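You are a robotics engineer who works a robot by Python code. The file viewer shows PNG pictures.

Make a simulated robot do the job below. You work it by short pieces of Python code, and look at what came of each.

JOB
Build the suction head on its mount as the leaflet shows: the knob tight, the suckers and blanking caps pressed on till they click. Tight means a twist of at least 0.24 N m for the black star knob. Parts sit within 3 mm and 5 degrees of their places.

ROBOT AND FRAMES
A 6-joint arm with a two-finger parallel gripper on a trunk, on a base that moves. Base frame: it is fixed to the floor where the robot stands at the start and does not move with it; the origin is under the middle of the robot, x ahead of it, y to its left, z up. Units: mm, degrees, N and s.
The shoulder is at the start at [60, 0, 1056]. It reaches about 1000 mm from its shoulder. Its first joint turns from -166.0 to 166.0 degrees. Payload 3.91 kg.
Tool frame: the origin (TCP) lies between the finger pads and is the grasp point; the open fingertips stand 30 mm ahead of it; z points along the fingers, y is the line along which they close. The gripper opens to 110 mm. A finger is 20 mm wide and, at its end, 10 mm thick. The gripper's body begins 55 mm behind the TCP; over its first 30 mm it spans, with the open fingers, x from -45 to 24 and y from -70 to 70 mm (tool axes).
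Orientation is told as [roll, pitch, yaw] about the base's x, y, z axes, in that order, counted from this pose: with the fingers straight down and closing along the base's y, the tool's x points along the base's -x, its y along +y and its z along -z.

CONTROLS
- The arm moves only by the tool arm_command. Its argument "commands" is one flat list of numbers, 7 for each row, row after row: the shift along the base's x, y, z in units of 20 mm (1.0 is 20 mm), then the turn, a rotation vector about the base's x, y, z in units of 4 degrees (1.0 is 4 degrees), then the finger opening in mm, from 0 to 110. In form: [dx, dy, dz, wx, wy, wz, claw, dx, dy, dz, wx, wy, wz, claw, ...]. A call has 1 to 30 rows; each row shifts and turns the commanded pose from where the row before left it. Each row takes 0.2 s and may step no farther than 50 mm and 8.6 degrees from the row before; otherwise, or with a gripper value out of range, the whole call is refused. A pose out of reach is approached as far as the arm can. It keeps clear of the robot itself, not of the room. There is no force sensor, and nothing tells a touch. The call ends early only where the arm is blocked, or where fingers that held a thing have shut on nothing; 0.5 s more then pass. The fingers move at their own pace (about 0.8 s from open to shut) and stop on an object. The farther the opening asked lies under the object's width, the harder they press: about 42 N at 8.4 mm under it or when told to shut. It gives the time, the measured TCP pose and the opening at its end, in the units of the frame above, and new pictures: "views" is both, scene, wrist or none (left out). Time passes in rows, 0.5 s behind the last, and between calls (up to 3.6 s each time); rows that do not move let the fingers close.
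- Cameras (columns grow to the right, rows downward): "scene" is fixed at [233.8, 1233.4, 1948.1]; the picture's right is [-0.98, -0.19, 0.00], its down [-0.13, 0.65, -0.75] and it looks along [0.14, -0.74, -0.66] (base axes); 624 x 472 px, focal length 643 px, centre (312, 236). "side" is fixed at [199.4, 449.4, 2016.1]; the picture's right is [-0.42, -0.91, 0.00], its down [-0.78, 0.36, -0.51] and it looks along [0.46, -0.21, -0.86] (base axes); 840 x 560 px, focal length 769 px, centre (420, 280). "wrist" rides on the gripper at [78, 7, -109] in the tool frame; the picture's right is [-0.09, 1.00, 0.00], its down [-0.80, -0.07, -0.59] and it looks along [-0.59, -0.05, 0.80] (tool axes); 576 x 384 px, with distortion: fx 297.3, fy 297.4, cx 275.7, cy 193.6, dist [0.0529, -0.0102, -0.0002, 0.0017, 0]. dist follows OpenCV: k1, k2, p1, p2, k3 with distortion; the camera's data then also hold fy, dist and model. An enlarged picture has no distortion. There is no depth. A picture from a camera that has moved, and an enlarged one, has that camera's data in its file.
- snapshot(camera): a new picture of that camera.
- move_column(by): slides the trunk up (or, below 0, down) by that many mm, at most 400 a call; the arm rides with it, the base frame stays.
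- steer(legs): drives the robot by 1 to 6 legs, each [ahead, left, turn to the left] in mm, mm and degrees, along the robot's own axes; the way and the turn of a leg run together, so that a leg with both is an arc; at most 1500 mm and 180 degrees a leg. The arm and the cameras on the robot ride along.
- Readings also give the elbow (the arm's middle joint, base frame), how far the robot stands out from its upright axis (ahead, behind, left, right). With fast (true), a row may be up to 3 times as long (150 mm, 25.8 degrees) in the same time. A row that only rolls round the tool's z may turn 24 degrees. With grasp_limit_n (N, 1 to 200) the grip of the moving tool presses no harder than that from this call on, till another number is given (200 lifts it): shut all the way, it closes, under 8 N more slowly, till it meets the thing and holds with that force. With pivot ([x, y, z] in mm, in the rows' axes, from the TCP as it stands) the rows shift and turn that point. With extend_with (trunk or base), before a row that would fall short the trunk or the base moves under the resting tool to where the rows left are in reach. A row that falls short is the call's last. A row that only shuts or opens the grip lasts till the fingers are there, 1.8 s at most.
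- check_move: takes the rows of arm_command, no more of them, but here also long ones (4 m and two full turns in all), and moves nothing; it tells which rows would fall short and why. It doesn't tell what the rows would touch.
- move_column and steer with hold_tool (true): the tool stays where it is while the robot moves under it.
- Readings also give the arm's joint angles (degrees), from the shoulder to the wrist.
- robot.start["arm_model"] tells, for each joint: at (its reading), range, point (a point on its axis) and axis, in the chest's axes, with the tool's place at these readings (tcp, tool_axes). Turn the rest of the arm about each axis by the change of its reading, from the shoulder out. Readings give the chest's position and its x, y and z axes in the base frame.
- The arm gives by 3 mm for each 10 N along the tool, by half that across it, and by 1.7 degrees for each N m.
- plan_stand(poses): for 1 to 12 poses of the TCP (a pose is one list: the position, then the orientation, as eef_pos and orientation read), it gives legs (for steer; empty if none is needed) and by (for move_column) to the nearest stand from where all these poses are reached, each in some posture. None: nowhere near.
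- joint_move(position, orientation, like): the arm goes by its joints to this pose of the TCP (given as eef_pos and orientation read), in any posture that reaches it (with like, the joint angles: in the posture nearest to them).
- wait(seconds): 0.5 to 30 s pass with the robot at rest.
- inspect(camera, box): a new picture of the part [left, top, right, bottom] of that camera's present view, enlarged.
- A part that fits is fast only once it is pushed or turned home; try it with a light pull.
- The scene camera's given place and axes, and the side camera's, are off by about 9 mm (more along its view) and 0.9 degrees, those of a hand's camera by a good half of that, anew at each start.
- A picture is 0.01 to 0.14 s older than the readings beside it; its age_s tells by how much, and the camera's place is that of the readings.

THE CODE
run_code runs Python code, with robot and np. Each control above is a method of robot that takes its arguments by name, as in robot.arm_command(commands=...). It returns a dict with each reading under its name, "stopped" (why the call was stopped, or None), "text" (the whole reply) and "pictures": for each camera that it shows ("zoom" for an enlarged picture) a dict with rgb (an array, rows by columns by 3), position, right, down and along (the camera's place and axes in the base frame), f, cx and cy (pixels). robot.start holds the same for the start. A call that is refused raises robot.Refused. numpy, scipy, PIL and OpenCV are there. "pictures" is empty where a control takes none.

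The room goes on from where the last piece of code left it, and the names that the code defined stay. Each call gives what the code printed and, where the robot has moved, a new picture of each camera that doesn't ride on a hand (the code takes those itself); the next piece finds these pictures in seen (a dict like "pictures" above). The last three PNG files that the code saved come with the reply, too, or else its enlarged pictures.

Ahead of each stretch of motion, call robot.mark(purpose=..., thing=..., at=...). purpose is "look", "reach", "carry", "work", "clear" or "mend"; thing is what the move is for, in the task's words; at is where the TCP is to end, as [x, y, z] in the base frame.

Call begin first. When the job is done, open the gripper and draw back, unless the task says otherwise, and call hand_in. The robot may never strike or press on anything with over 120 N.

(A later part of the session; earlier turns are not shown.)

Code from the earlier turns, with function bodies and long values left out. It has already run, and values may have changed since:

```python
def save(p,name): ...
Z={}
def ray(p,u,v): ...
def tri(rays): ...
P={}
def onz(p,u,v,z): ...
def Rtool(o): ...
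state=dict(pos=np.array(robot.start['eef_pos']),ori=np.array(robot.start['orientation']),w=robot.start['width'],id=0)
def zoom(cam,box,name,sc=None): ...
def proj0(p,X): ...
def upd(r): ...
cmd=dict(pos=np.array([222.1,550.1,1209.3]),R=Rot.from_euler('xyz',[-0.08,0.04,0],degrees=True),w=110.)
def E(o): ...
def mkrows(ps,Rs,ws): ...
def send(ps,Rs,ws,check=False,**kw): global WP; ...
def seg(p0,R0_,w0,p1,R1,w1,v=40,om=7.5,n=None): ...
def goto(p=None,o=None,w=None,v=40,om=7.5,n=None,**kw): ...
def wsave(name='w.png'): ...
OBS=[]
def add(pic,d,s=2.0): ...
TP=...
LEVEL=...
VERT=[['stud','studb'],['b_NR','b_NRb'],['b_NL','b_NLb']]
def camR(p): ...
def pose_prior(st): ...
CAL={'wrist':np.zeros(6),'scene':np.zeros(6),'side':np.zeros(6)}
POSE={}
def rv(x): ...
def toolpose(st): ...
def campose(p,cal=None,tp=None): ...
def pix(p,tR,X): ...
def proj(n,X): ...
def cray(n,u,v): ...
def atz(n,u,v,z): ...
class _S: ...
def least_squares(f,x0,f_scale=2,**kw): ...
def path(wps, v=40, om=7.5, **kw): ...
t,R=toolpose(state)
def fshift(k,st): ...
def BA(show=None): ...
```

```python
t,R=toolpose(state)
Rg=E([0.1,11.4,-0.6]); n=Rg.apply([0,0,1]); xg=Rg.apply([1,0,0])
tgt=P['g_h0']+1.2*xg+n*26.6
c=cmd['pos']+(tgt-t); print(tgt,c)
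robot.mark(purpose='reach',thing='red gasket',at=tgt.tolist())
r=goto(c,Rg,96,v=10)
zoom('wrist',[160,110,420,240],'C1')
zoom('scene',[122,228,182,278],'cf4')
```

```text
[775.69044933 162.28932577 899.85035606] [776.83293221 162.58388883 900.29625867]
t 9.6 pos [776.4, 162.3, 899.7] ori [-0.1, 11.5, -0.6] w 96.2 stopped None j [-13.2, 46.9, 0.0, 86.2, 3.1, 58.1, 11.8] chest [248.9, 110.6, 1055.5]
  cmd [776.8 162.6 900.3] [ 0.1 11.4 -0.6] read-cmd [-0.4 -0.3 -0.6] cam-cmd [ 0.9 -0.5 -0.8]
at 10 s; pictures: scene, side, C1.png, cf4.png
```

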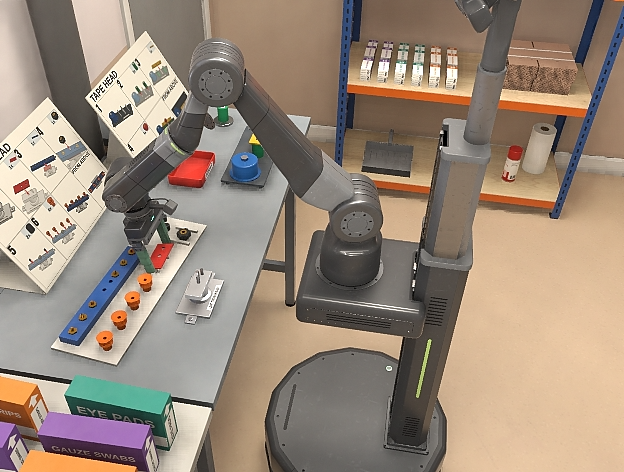

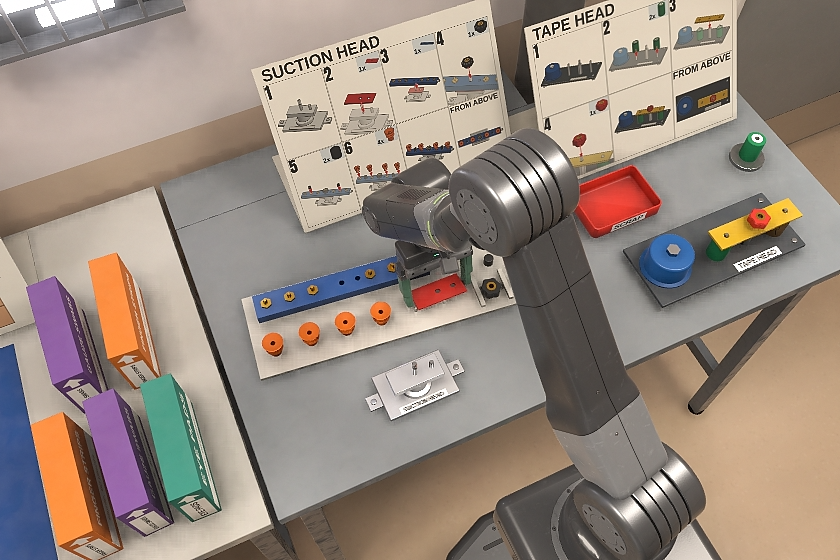

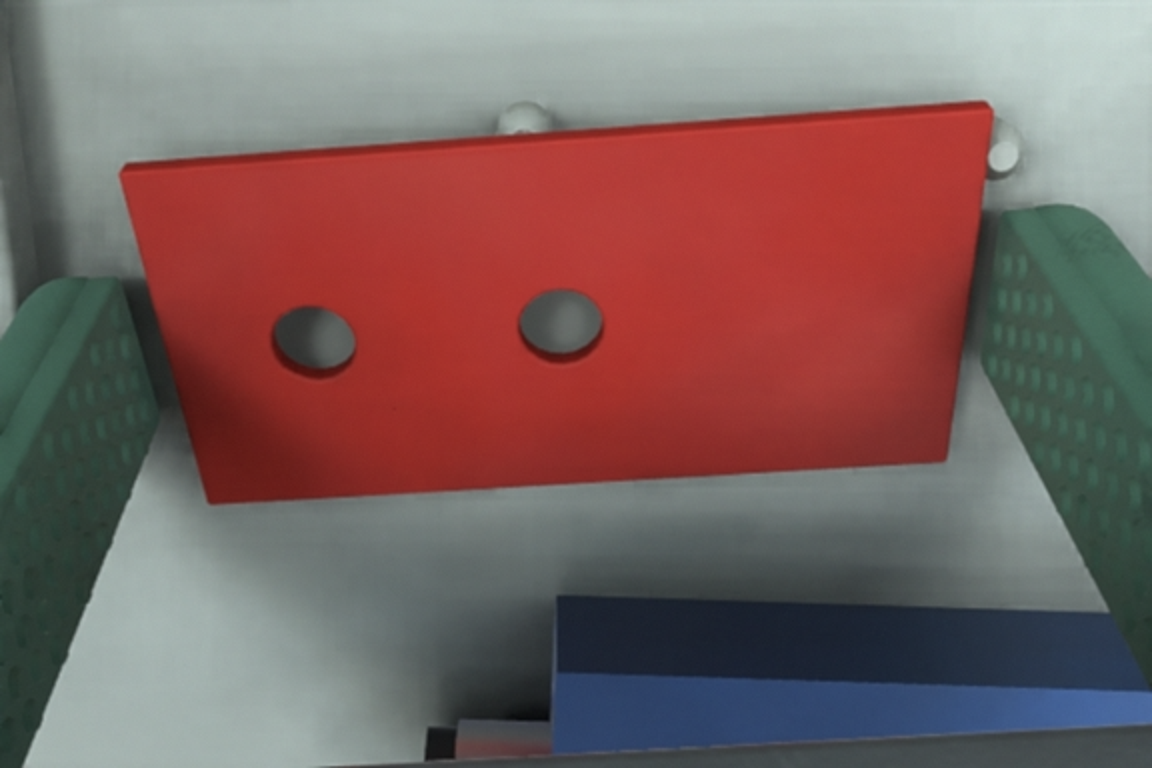

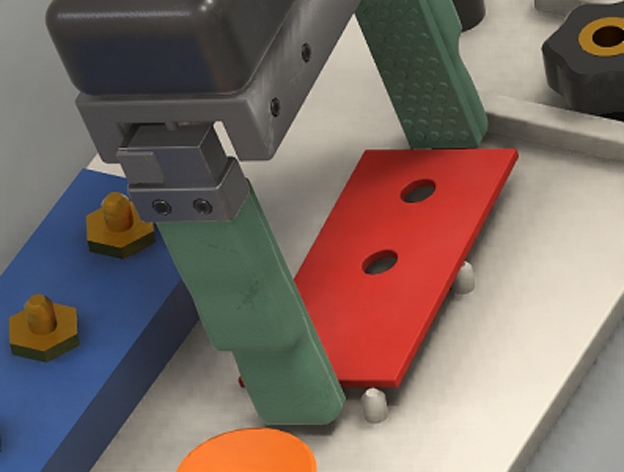

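```python
add('C1',{'g_h0':(561,326),'g_h1':(314.5,342),'g_FL':(946,461),'g_NL':(994,109),'g_FR':(209,505),'g_NR':(120,173),'peg':(1003,157),'b_NR':(557,672),'b_NRb':(557,595),'T:L+':(119,278),'T:R+':(1002,211)},1.5)
add('cf4',{'T:sa':(162,207),'T:sb':(203,206)},1.5)
BA(['g_','stud','pin'])
t,R=toolpose(state); g=R.T@(P['g_h0']-t); print(g)
if g[2]<28:
    robot.mark(purpose='reach',thing='red gasket',at=t.tolist())
    r=goto(w=0,n=1,grasp_limit_n=16)
    zoom('wrist',[160,110,420,240],'C2')
```

```text
cost 70.8 432 195
wrist [-1.83 -4.59  7.09  0.32  0.3  -0.2 ] [0.37 0.33 0.37 0.1  0.13 0.09]
scene [ 1.51  4.31  1.12 -0.45  1.29 -1.32] [1.98 2.15 2.23 0.09 0.08 0.08]
side [-2.06 -3.03 -8.21  0.6   0.04  0.27] [2.54 2.67 2.79 0.12 0.15 0.09]
pose 0 [ 0.85 -0.02 -0.25 -0.    0.   -0.  ] est-cmd 
pose 1 [-0.66 -0.01  0.01  0.   -0.    0.  ] est-cmd 
pose 2 [-0.27  0.1  -0.02  0.    0.    0.  ] est-cmd [ 0.  -0.8 -0.7]
pose 3 [ 1.26  0.1  -0.4  -0.01  0.01 -0.03] est-cmd [-0.4 -0.2 -0.8]
pose 4 [-0.73 -0.19  0.63  0.01 -0.    0.02] est-cmd [-0.5 -0.6 -0.1]
g_h0 [770.  162.4 873.5] [0.5 0.4 0.6]
g_h1 [769.6 134.5 873.5] [0.5 0.4 0.7]
g_FL [792.1 206.9 869.2] [0.5 0.4 0.6]
g_NL [749.3 207.5 877.6] [0.4 0.3 0.6]
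g_FR [791.1 117.2 868.8] [0.5 0.4 0.7]
g_NR [748.1 118.  877.7] [0.5 0.4 0.7]
stud [635.4 265.3 944.6] [0.4 0.4 0.7]
studb [635.4 265.4 908.1] [0.4 0.4 0.6]
pin [635.5 237.2 924.7] [0.5 0.4 0.9]
OUT ('g_NL', 'c1', 190, 409, 1.2) [-3.2 -0.7]
[ 0.85746077  0.41603974 27.3800321 ]
t 10.6 pos [775.5, 162.0, 900.8] ori [-0.1, 11.3, -0.4] w 89.4 stopped None j [-13.2, 46.7, 0.0, 86.3, 3.1, 58.0, 11.8] chest [248.9, 110.7, 1055.5]
  cmd [776.8 162.6 900.3] [ 0.1 11.4 -0.6] read-cmd [-1.3 -0.6  0.5] cam-cmd [ 0.2 -0.8 -1.1]
at 11 s; pictures: scene, side, C2.png
```

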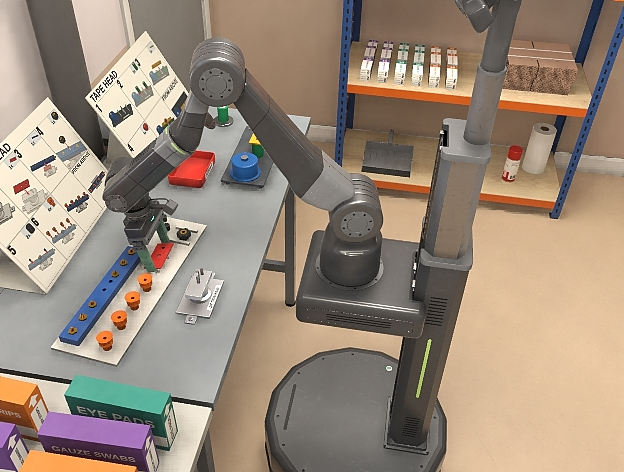

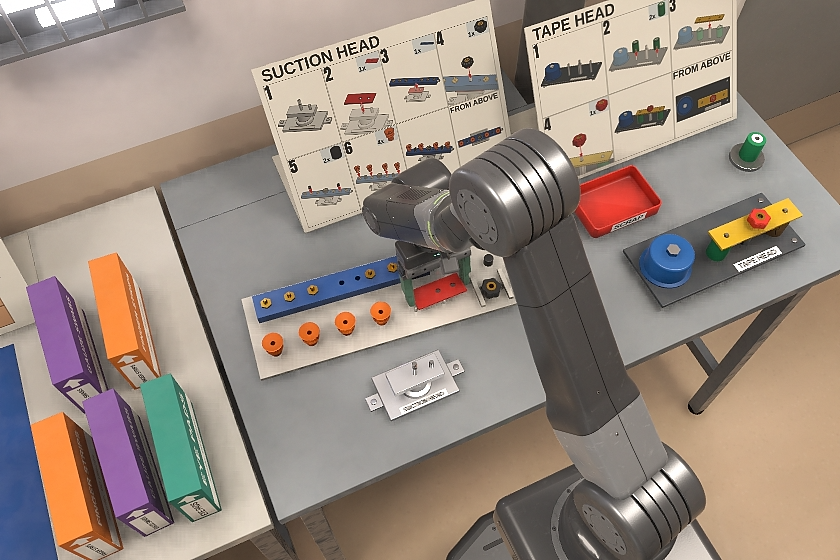

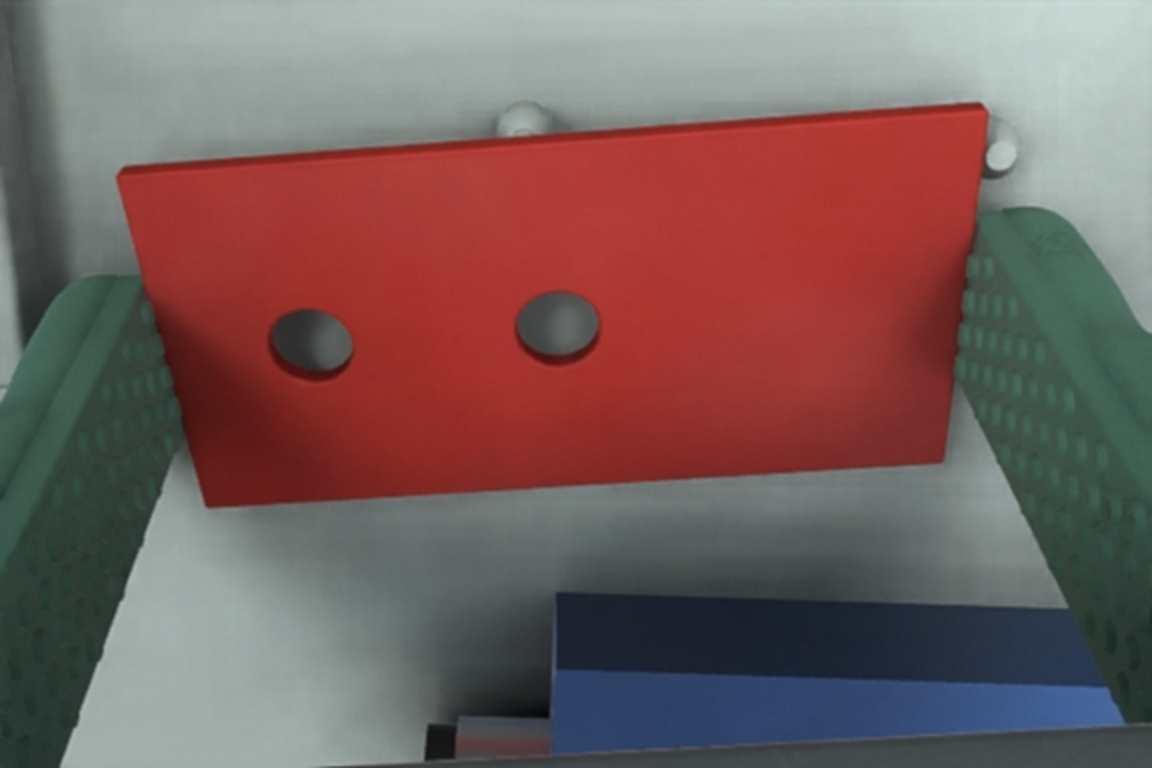

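```python
robot.mark(purpose='carry',thing='red gasket',at=[636.3,265.3,983])
p0=cmd['pos'].copy()
r=path([(p0+[0,0,35],[0,10,-0.6],0,20),([735,190,985],[0,4,-0.4],0),([655,252,992],[0,0,-0.2],0),([636.6,265.9,983],[0.1,0,-0.2],0,15)],v=35)
zoom('wrist',[160,70,420,240],'D1')
zoom('scene',[165,240,235,300],'D2')
zoom('side',[370,315,470,395],'D3')
```

```text
t 13.2 pos [634.9, 266.2, 982.0] ori [0.0, -0.2, -0.2] w 89.4 stopped None j [-35.8, 23.7, 0.0, 109.4, -0.1, 46.8, 36.0] chest [247.9, 109.7, 1055.3]
  cmd [636.6 265.9 983. ] [ 0.1  0.  -0.2] read-cmd [-1.7  0.3 -1. ] cam-cmd [-1.4 -1.1 -0.4]
at 13 s; pictures: scene, side, D1.png, D2.png, D3.png
```

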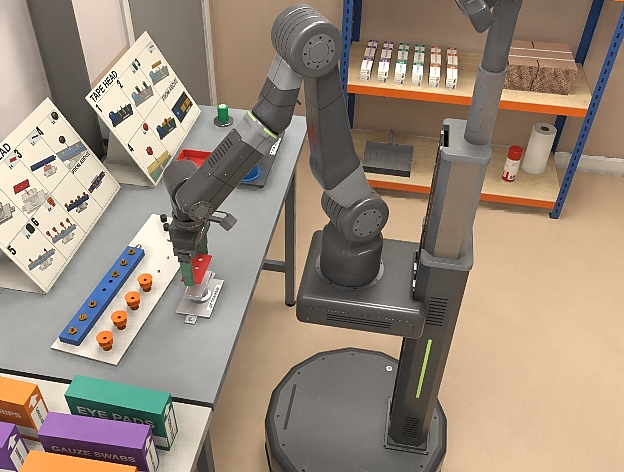

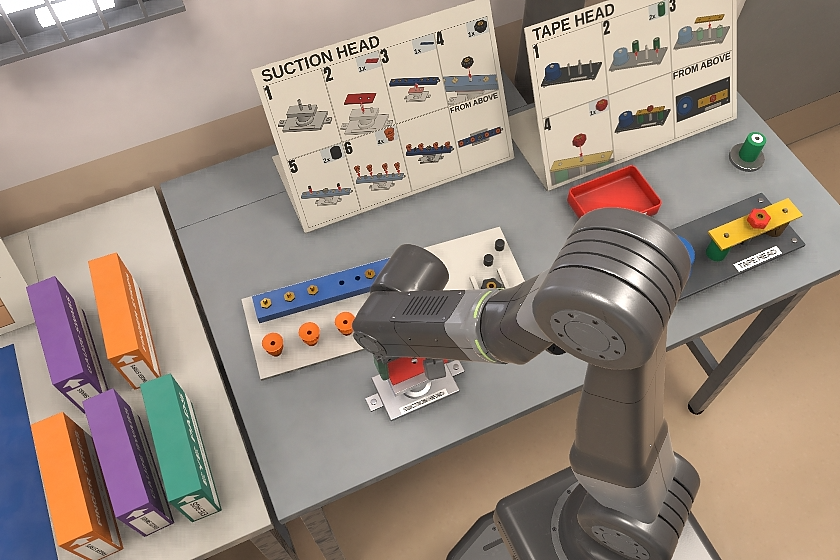

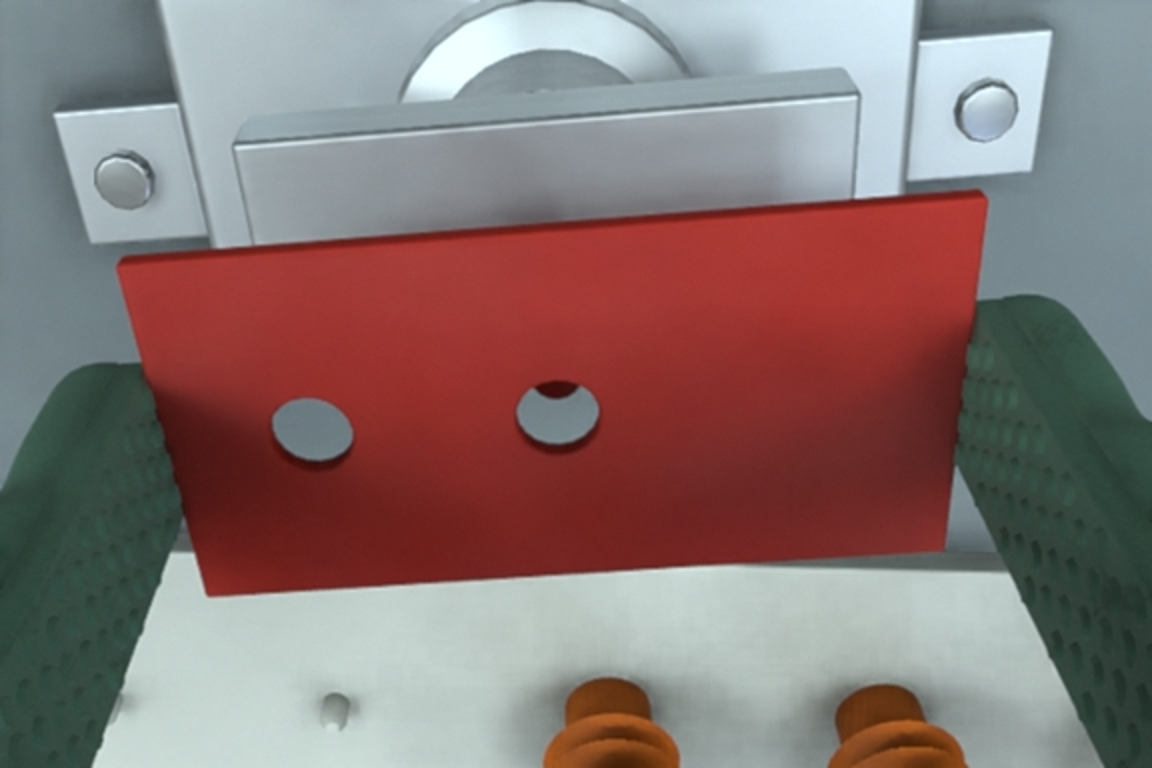

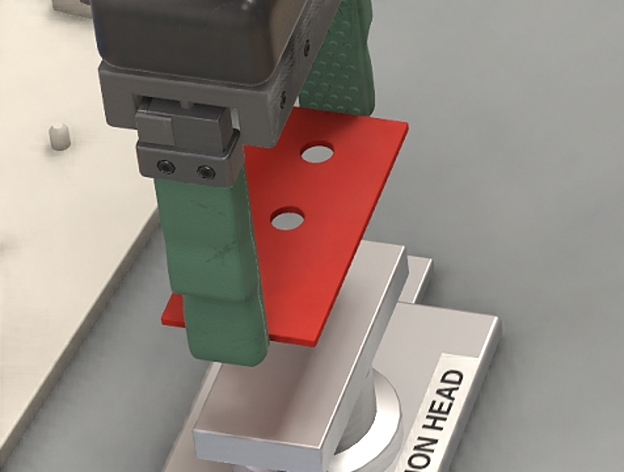

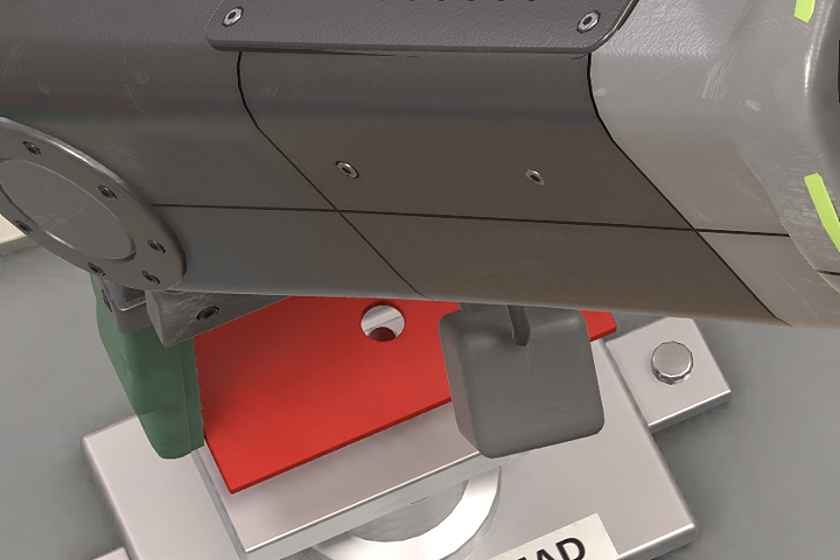

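```python
add('D1',{'G:h0':(557.5,416),'G:h1':(313,433),'G:NL':(988,198),'G:NR':(117,265),'G:FL':(944,551),'m_NR':(233,143),'m_NL':(860,93),'boltL':(989,114),'boltR':(122,182)},1.5)
add('D2',{'G:h0':(287.5,218),'G:h1':(317,152),'G:NL':(317,342),'G:NR':(409,122),'G:FL':(161,320),'T:sa':(165.5,167),'T:sb':(206,172.5)},1.2)
add('D3',{'G:h0':(383,321),'G:NL':(229,490),'boltR':(672.5,359.5)},1.2)
add('s2',{'boltR':(636,189)},1.2)
for k,v in {'G:h0':[1,0,27],'G:h1':[1,-28,27],'G:NL':[23,45,27],'G:NR':[23,-45,27],'G:FL':[-21,45,27]}.items(): P[k]=np.array(v,float)
BA(['G:','stud','pin','m_'])
t,R=toolpose(state)
for a,b in(('G:h0','stud'),('G:h1','pin')): print(a,(t+R@P[a]-P[b]).round(2))
```

```text
cost 77.7 478 219
wrist [-1.85 -4.6   6.99  0.32  0.33 -0.22] [0.34 0.32 0.37 0.09 0.12 0.09]
scene [ 0.83  3.35  0.52 -0.43  1.26 -1.31] [1.93 2.04 2.16 0.09 0.08 0.08]
side [-3.46 -3.36 -9.81  0.6  -0.04  0.29] [2.19 2.33 2.59 0.11 0.14 0.09]
pose 0 [ 0.9   0.06 -0.35 -0.    0.   -0.  ] est-cmd 
pose 1 [-0.89 -0.    0.    0.   -0.    0.  ] est-cmd 
pose 2 [-0.38  0.1  -0.13  0.01 -0.02 -0.  ] est-cmd [-0.1 -0.8 -0.9]
pose 3 [ 1.1   0.17 -0.5  -0.    0.01 -0.03] est-cmd [-0.6 -0.1 -0.9]
pose 4 [-0.9  -0.12  0.55  0.01 -0.01  0.03] est-cmd [-0.7 -0.5 -0.2]
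pose 6 [ 0.3  -0.19  0.31 -0.01  0.04  0.  ] est-cmd [-1.4 -0.6 -0.5]
stud [635.2 265.3 944.6] [0.4 0.3 0.7]
studb [635.2 265.4 908.1] [0.4 0.3 0.6]
pin [635.4 237.2 924.6] [0.4 0.4 0.9]
m_FL [654.1 306.9 908.1] [0.4 0.4 0.6]
m_NL [616.8 306.9 908.1] [0.4 0.4 0.6]
m_NR [616.6 223.8 908. ] [0.4 0.4 0.6]
m_FR [653.7 223.6 908. ] [0.4 0.4 0.6]
G:h0 [ 0.5 -0.1 27.5] [0.4 0.2 0.7]
G:h1 [  0.5 -27.7  27.6] [0.5 0.3 0.8]
G:NL [22.2 44.8 27.7] [0.3 0.2 0.6]
G:NR [ 22.7 -44.2  26.7] [0.5 0.4 1. ]
G:FL [-21.8  45.   27.6] [0.4 0.3 0.5]
OUT ('g_NL', 'c1', 190, 409, 1.2) [-3.1 -0.7]
G:h0 [-0.47 -0.04 10.5 ]
G:h1 [-0.7   0.38 30.38]
at 13 s; pictures: none, as the robot has not moved
```

```python
p0=cmd['pos']+[0.5,-0.1,0]
robot.mark(purpose='carry',thing='red gasket',at=[635.8,265.3,938.6])
r=path([(p0+[0,0,-4],[0.1,0,0],0,4),(p0+[0,0,-25],[0.1,0,0],0,6)])
zoom('wrist',[160,70,420,240],'E1')
zoom('scene',[165,245,235,305],'E2')
```

```text
t 15.2 pos [637.7, 264.1, 957.3] ori [0.0, -0.2, -0.2] w 89.4 stopped None j [-35.6, 26.9, 0.0, 110.6, -0.1, 42.4, 35.8] chest [247.9, 109.7, 1055.3]
  cmd [637.1 265.8 958. ] [0.1 0.  0. ] read-cmd [ 0.6 -1.7 -0.7] cam-cmd [ 1.1 -1.4 -0.8]
at 15 s; pictures: scene, side, E1.png, E2.png
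```

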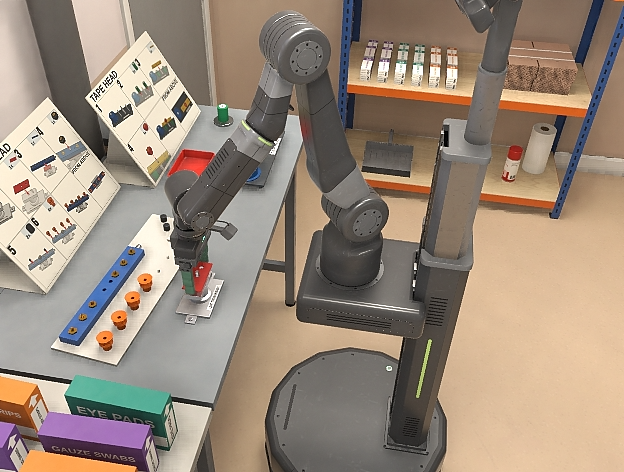

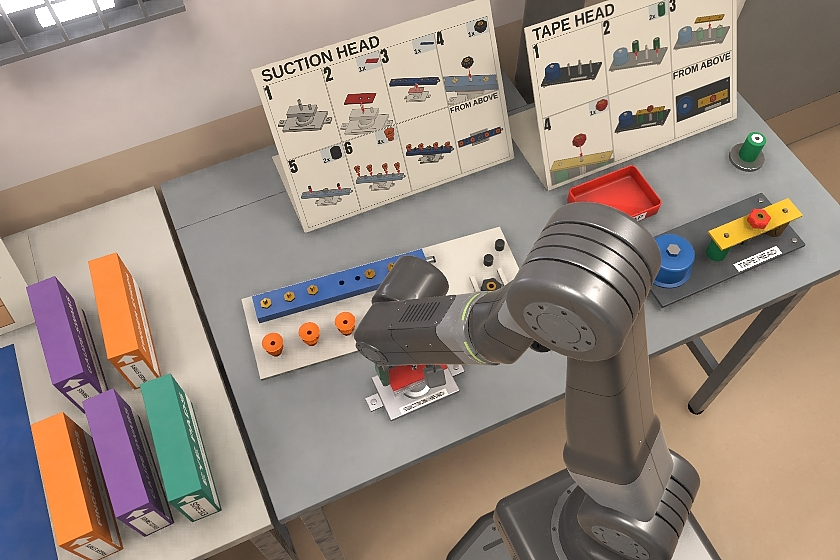

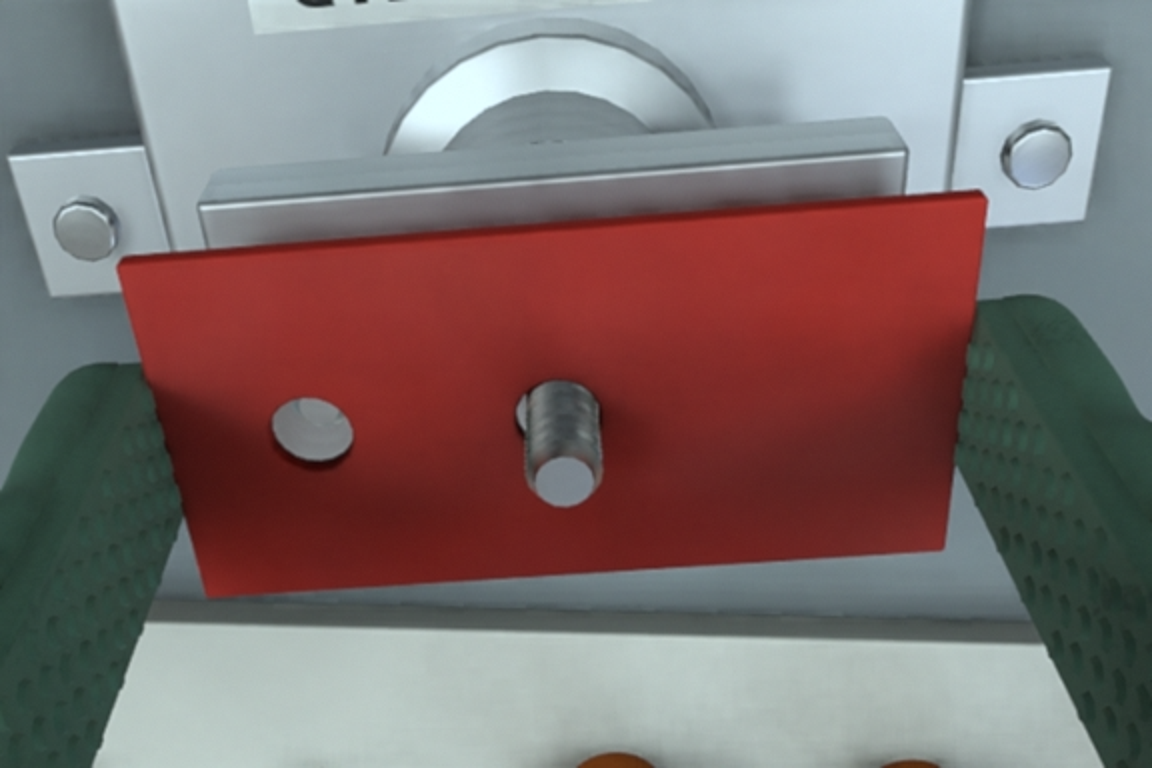

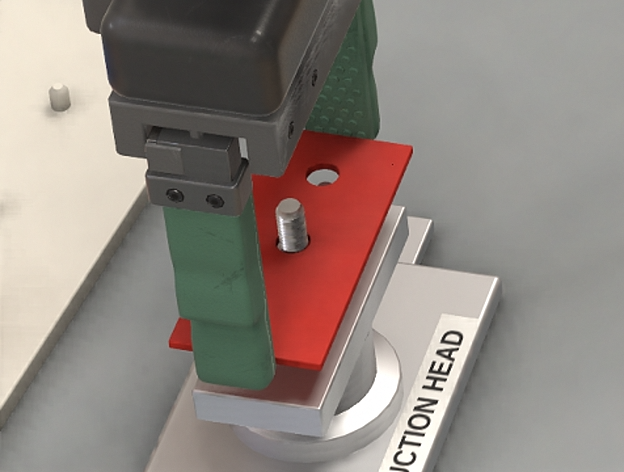

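```python
add('E1',{'stud':(565,481.5),'m_NR':(198,205),'m_NL':(909,149),'boltL':(1039,157),'boltR':(82,232)},1.5)
add('E2',{'G:NL':(322,365),'G:NR':(413,145),'G:FL':(168,342),'T:sa':(175.5,195),'T:sb':(215,201)},1.2)
BA(['G:h','stud','pin'])
t,R=toolpose(state)
d=[]
for a,b in(('G:h0','stud'),('G:h1','pin')): d.append(t+R@P[a]-P[b]); print(a,d[-1].round(2))
d=np.mean(d,0); dz=(t+R@P['G:h0'])[2]-(P['studb'][2]+3.0); print(dz)
if abs(d[:2]).max()<1.5:
    p0=cmd['pos']-[d[0]*.8,d[1]*.8,0]
    r=path([(p0+[0,0,-3],[0.1,0,0],0,4),(p0+[0,0,-dz],[0.1,0,0],0,6)])
    zoom('wrist',[160,70,420,240],'F1')
    zoom('scene',[165,250,235,310],'F2')
```

```text
cost 87.2 504 225
wrist [-1.79 -4.65  7.02  0.32  0.3  -0.25] [0.33 0.32 0.37 0.09 0.12 0.09]
scene [ 0.98  3.87  0.5  -0.45  1.26 -1.3 ] [1.87 1.98 2.12 0.09 0.08 0.07]
side [-3.95 -3.63 -9.33  0.61 -0.06  0.31] [2.15 2.28 2.53 0.11 0.14 0.08]
pose 0 [ 1.04  0.04 -0.36 -0.    0.   -0.  ] est-cmd 
pose 1 [-0.69  0.02 -0.02 -0.   -0.    0.  ] est-cmd 
pose 2 [-0.15  0.01 -0.17  0.01 -0.01 -0.01] est-cmd [ 0.1 -0.9 -0.9]
pose 3 [ 1.43  0.1  -0.5  -0.    0.01 -0.03] est-cmd [-0.2 -0.2 -0.9]
pose 4 [-0.56 -0.19  0.55  0.01 -0.01  0.02] est-cmd [-0.4 -0.6 -0.2]
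pose 6 [ 0.55 -0.29  0.22 -0.01  0.06 -0.  ] est-cmd [-1.1 -0.7 -0.6]
pose 7 [-1.19  0.35  0.12 -0.   -0.03  0.02] est-cmd [-0.4 -1.1 -0.7]
stud [635.5 265.2 944.2] [0.4 0.3 0.6]
studb [635.5 265.3 907.9] [0.4 0.3 0.6]
pin [635.7 237.1 924.4] [0.4 0.4 0.9]
G:h0 [ 0.4 -0.1 27.6] [0.4 0.2 0.7]
G:h1 [  0.4 -27.8  27.7] [0.5 0.3 0.8]
OUT ('g_NL', 'c1', 190, 409, 1.2) [-3.1 -0.7]
G:h0 [  0.77  -0.58 -14.47]
G:h1 [ 0.6  -0.19  5.18]
18.807652521627006
t 16.4 pos [636.2, 265.3, 939.8] ori [0.0, -0.3, -0.2] w 89.4 stopped None j [-35.8, 29.3, 0.0, 111.4, -0.2, 39.1, 36.1] chest [247.9, 109.8, 1055.3]
  cmd [636.6 266.1 939.2] [0.1 0.  0. ] read-cmd [-0.4 -0.8  0.6] cam-cmd [ 1.2 -0.4  1. ]
at 16 s; pictures: scene, side, F1.png, F2.png
```

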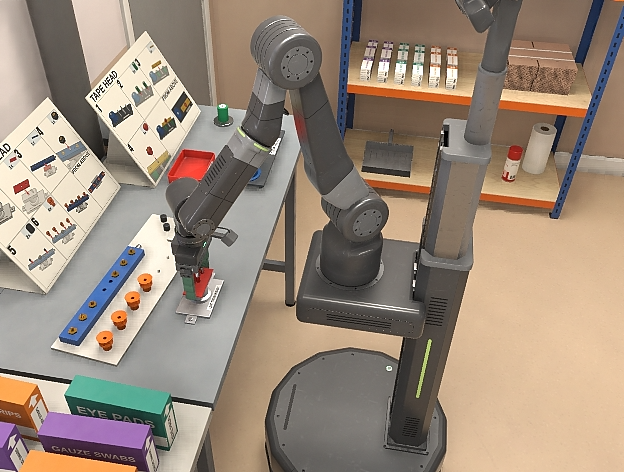

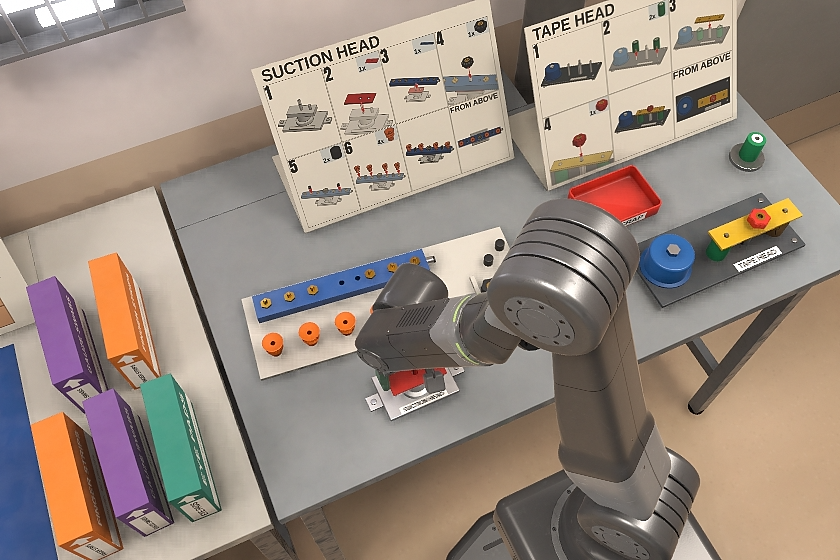

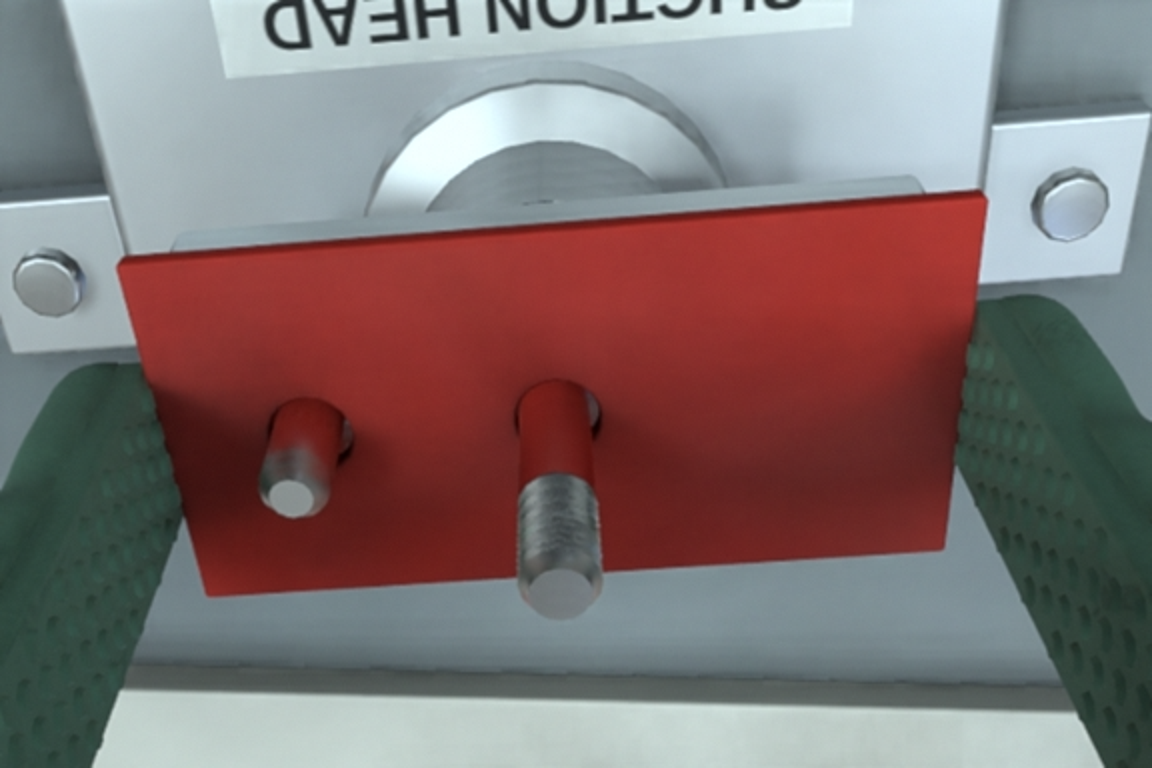

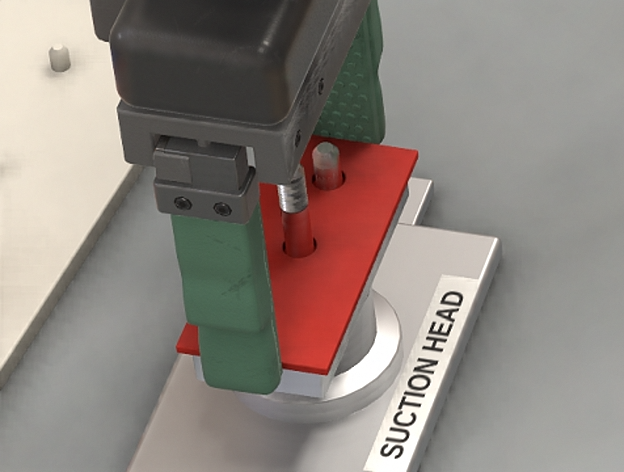

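```python
add('F1',{'stud':(560,594),'pin':(291,498),'boltL':(1073,208),'boltR':(46,285)},1.5)
add('F2',{'G:NL':(326,369),'G:NR':(418,150),'G:FL':(175,347),'T:sa':(182.5,203.5),'T:sb':(222,209)},1.2)
robot.mark(purpose='clear',thing='red gasket',at=[636,266,990])
r=goto(w=102,n=1)
p0=cmd['pos'].copy()
robot.mark(purpose='reach',thing='blue bar',at=[848,305.5,935])
r=path([(p0+[0,0,45],[0,0,0],102,25),([700,278,1000],[0,0,32],62),([815,300,975],[0,0,75],62),([848.3,305.7,936],[0.1,0,83.5],62,25)])
zoom('wrist',[200,0,380,120],'G1')
zoom('wrist',[200,100,380,220],'G2')
wsave()
```

```text
t 17.2 pos [636.0, 264.8, 939.4] ori [-0.1, -0.2, -0.2] w 102.0 stopped None j [-35.8, 29.3, 0.0, 111.5, -0.2, 39.1, 36.0] chest [247.9, 109.8, 1055.3]
  cmd [636.6 266.1 939.2] [0.1 0.  0. ] read-cmd [-0.6 -1.3  0.2] cam-cmd [ 0.8 -1.   0.5]
t 20.9 pos [847.9, 304.3, 937.8] ori [0.3, -0.2, 83.5] w 61.8 stopped None j [-26.2, 48.8, 0.0, 73.4, 0.4, 57.8, -57.5] chest [249.8, 109.6, 1057.0]
  cmd [848.3 305.7 936. ] [ 0.1  0.  83.5] read-cmd [-0.4 -1.4  1.8] cam-cmd [ 0.9 -0.3 -0.3]
at 21 s; pictures: scene, side, G1.png, G2.png, w.png
```

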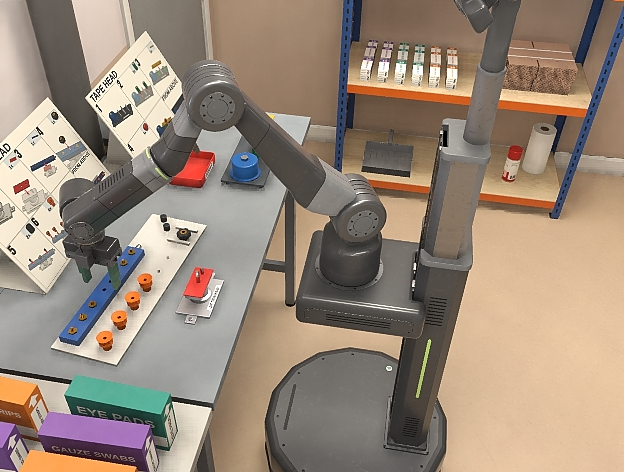

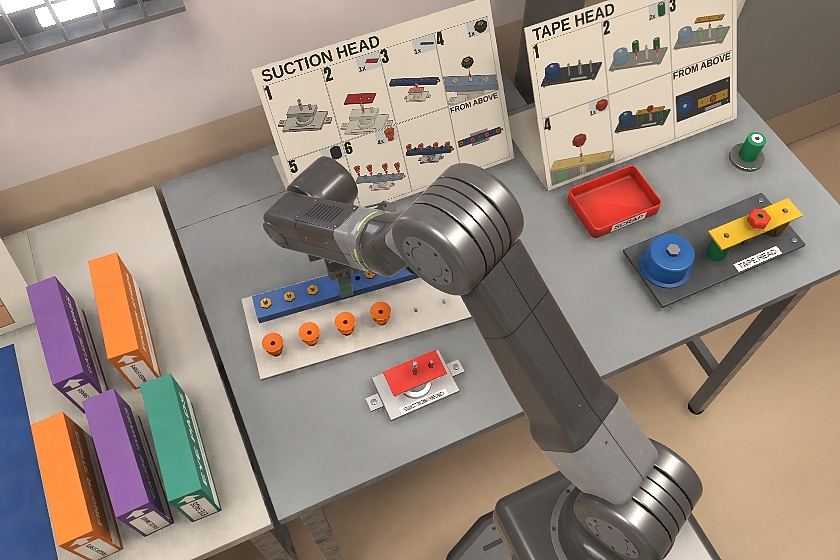

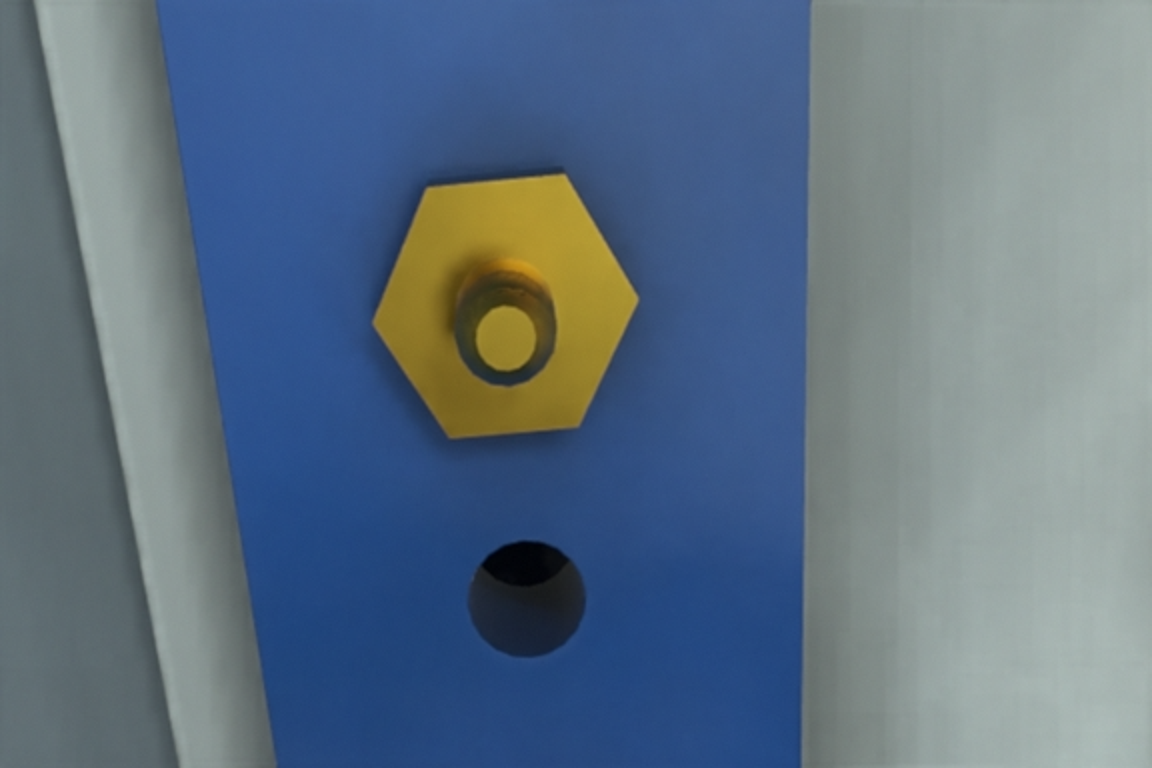

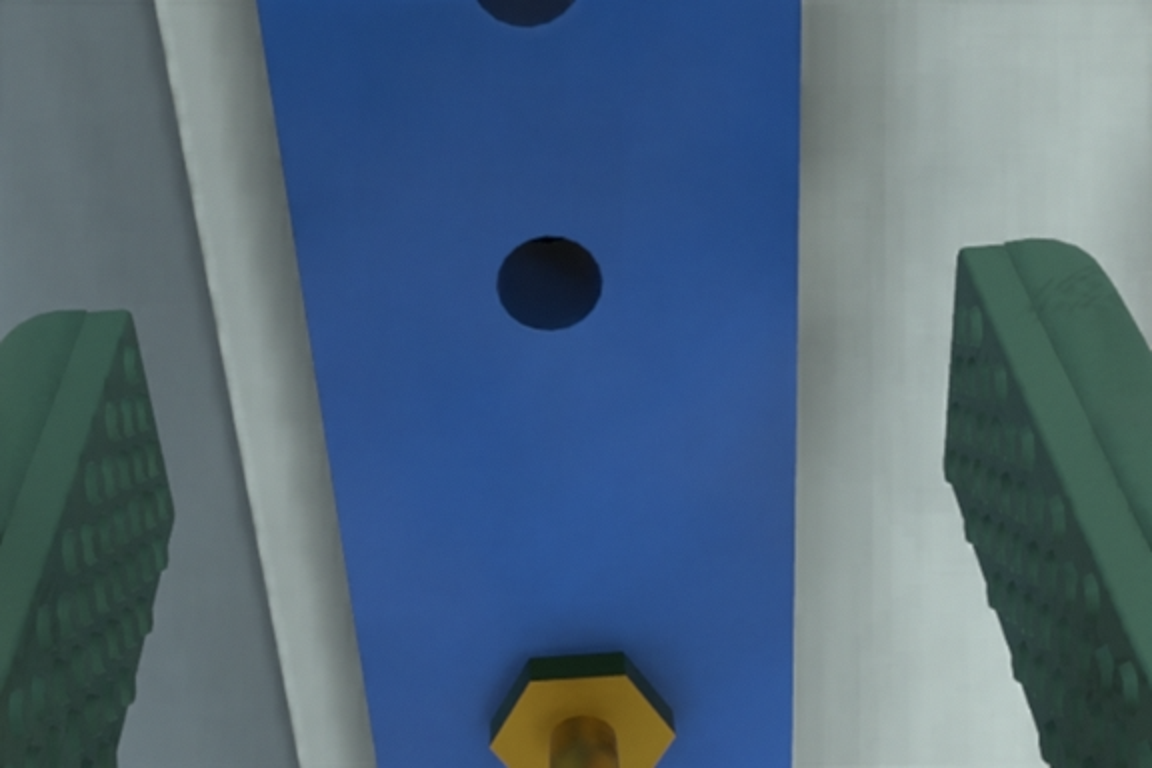

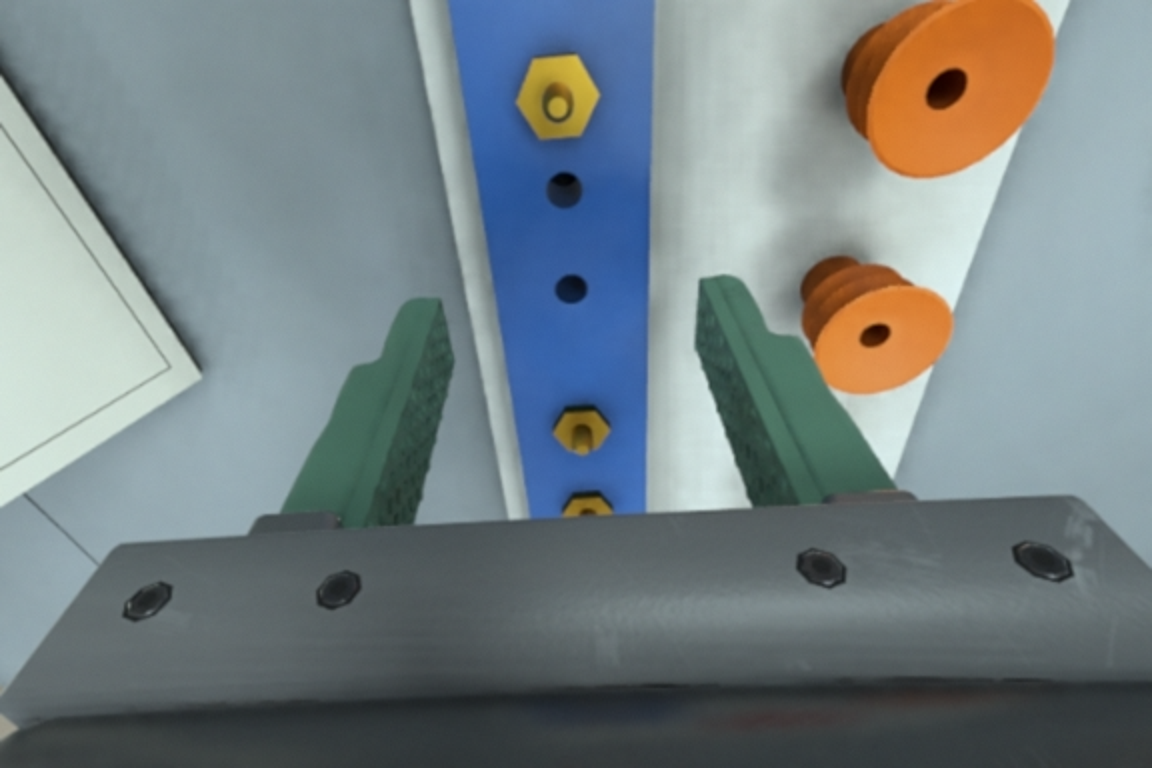

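```python
zoom('wrist',[390,10,540,200],'G3')
zoom('wrist',[245,190,341,254],'G4',1)
zoom('scene',[62,235,142,300],'G5')
```

```text
at 21 s; pictures: G3.png, G4.png, G5.png
```

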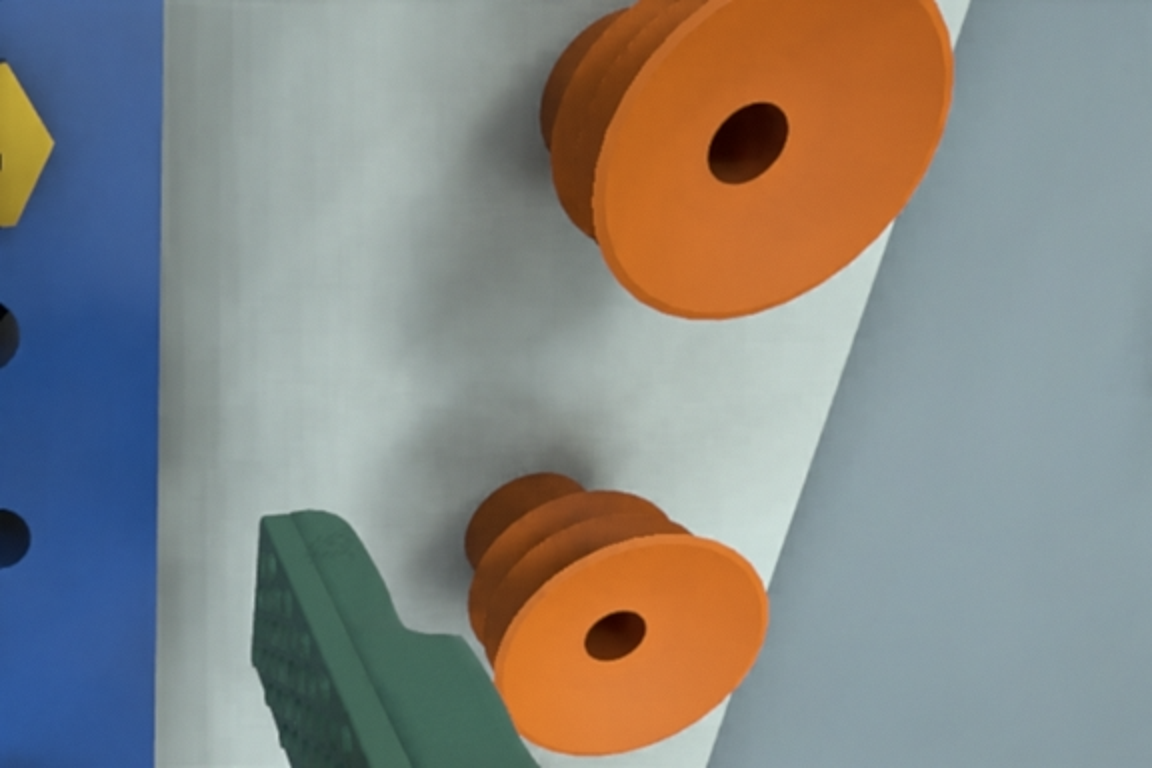

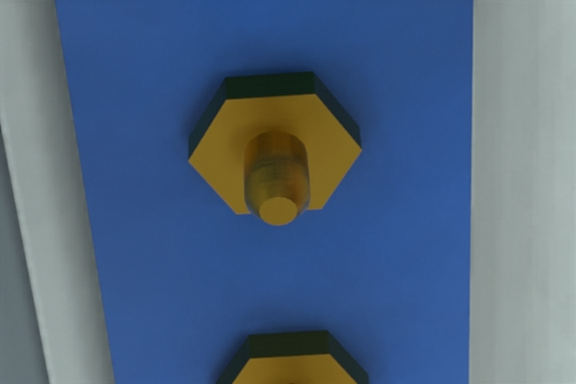

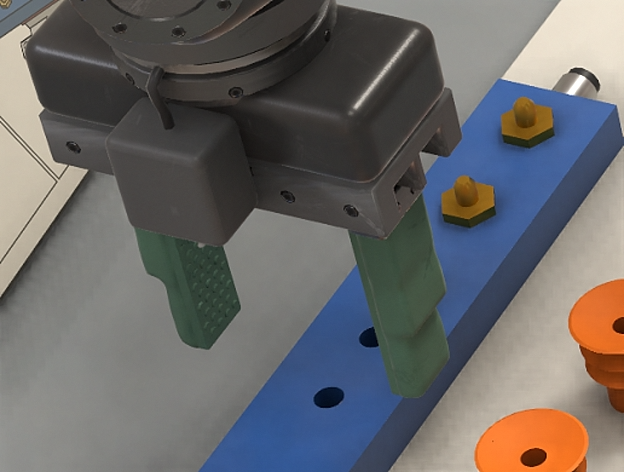

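```python
add('G1',{'n4':(506,338.5),'b_h1':(527,599)},1.5)
add('G2',{'b_h0':(549.5,283),'T:L+':(131,310),'T:L-':(175,520),'T:R+':(959,248),'T:R-':(943,470)},1.5)
add('G3',{'su4h':(748,143),'su3h':(615,635.5)},1.5)
add('G4',{'n3':(278.5,211)},1)
add('G5',{'T:L-':(208,351),'T:L+':(242,307)},1.5)
BA(['b_h','n','su','stud','pin','knob','cap','tray'])
t,R=toolpose(state)
for k in ['b_h0','b_h1','n3','n4','n1','n6']: print(k,(R.T@(P[k]-t)).round(2))
print(np.linalg.norm(atz('G1',468,599,P['b_h1'][2])-atz('G1',586,599,P['b_h1'][2])), np.linalg.norm(atz('F1',517,575,940)-atz('F1',603,575,940)), np.linalg.norm(atz('F1',260,485,919)-atz('F1',330,485,919)))
```

```text
cost 122.6 558 237
wrist [-1.15 -4.25  5.85  0.34  0.32 -0.22] [0.29 0.31 0.34 0.09 0.11 0.08]
scene [ 1.46  4.46  1.81 -0.45  1.28 -1.32] [1.79 1.75 1.88 0.08 0.07 0.07]
side [-3.43 -3.18 -6.64  0.61 -0.    0.31] [2.01 2.11 2.29 0.1  0.12 0.07]
pose 0 [ 0.68  0.08 -0.31 -0.    0.   -0.  ] est-cmd 
pose 1 [-0.61  0.12 -0.11 -0.   -0.    0.  ] est-cmd 
pose 2 [ 0.22  0.1   0.    0.01 -0.03  0.  ] est-cmd [ 0.5 -0.8 -0.7]
pose 3 [ 1.57  0.09 -0.39 -0.01  0.01 -0.03] est-cmd [-0.1 -0.2 -0.7]
pose 4 [-0.43 -0.21  0.6   0.01 -0.    0.02] est-cmd [-0.2 -0.6 -0.1]
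pose 6 [ 0.95 -0.21  0.28 -0.01  0.05  0.  ] est-cmd [-0.7 -0.6 -0.5]
pose 7 [-0.78  0.42  0.2   0.   -0.03  0.02] est-cmd [-0.  -1.1 -0.6]
pose 8 [-0.38  0.    0.18  0.01 -0.01 -0.  ] est-cmd [-0.1 -0.6  0.9]
pose 10 [-0.44 -0.29 -0.71 -0.01  0.01 -0.01] est-cmd [-0.2 -1.2  0. ]
cap1 [807.4  25.2 883.3] [0.7 0.8 1. ]
cap2 [787.8  57.5 883.8] [0.6 0.7 1. ]
knob [734.1  80.2 887.8] [0.4 0.5 0.6]
tray_NR [693.4  21.6 867.6] [0.5 0.6 0.5]
stud [635.2 265.5 945.8] [0.3 0.3 0.5]
studb [635.2 265.6 909.3] [0.3 0.3 0.5]
pin [635.2 237.5 926.5] [0.4 0.3 0.7]
n1 [861.4 434.2 898.8] [0.7 0.6 0.6]
n2 [857.2 394.3 898.8] [0.6 0.6 0.6]
n3 [852.8 355.2 899. ] [0.4 0.4 0.5]
n4 [841.6 256.  898.7] [0.3 0.3 0.5]
n5 [836.8 216.2 898.8] [0.4 0.3 0.5]
n6 [832.3 176.5 898.8] [0.4 0.3 0.5]
b_h0 [847.2 305.8 885.4] [0.4 0.4 0.5]
b_h1 [844.1 277.9 885.5] [0.4 0.3 0.5]
su1 [782.3 448.4 901.8] [0.6 0.5 0.6]
su2 [775.4 389.  901.7] [0.6 0.5 0.6]
su3 [768.4 329.4 901.7] [0.5 0.3 0.6]
su4 [761.7 269.7 901.7] [0.5 0.3 0.6]
tray_FL [899.7 470.1 867.6] [0.7 0.6 0.5]
su4h [761.6 269.6 898.5] [0.3 0.3 0.4]
su3h [768.4 329.3 898.6] [0.3 0.3 0.5]
tray_NL [746.3 486.9 867.6] [0.5 0.5 0.5]
su2h [775.5 389.1 898.6] [0.5 0.5 0.5]
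su1h [782.3 448.5 898.6] [0.6 0.5 0.5]
OUT ('g_NL', 'c1', 190, 409, 1.2) [-3.2 -0.7]
b_h0 [-1.04  0.76 50.6 ]
b_h1 [27.02  0.76 50.51]
n3 [-50.8    0.91  37.15]
n4 [49.04  0.82 37.17]
n1 [-130.29    1.26   37.5 ]
n6 [129.03   1.03  36.93]
9.42817195608792 8.345569385521246 7.811522320937418
at 21 s; pictures: none, as the robot has not moved
```

```python
tgt=P['b_h0']+[0,0,15.5]; c=cmd['pos']+(tgt-t)
robot.mark(purpose='reach',thing='blue bar',at=tgt.tolist())
a=seg(cmd['pos'],cmd['R'],62,c,E([0,0.1,83.45]),56,v=12)
r=send(a[0]+[c],a[1]+[a[1][-1]],a[2]+[56])
r=goto(w=0,n=1,grasp_limit_n=200)
zoom('wrist',[180,0,400,250],'H1')
zoom('scene',[62,240,142,305],'H2')
```

```text
t 22.1 pos [847.1, 306.5, 901.4] ori [0.3, -0.1, 83.5] w 55.1 stopped None j [-26.4, 52.0, 0.0, 74.0, 0.4, 54.1, -57.3] chest [249.7, 109.6, 1056.9]
  cmd [847.4 306.9 900.9] [ 0.    0.1  83.45] read-cmd [-0.3 -0.4  0.5] cam-cmd [-0.5  0.6  0.4]
t 23.6 pos [846.9, 306.4, 901.4] ori [0.2, -0.1, 83.5] w 43.8 stopped None j [-26.4, 51.9, 0.0, 74.2, 0.3, 53.8, -57.2] chest [249.8, 109.7, 1056.9]
  cmd [847.4 306.9 900.9] [ 0.    0.1  83.45] read-cmd [-0.5 -0.5  0.5] cam-cmd [ 0.5 -0.2  1.2]
at 24 s; pictures: scene, side, H1.png, H2.png
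```

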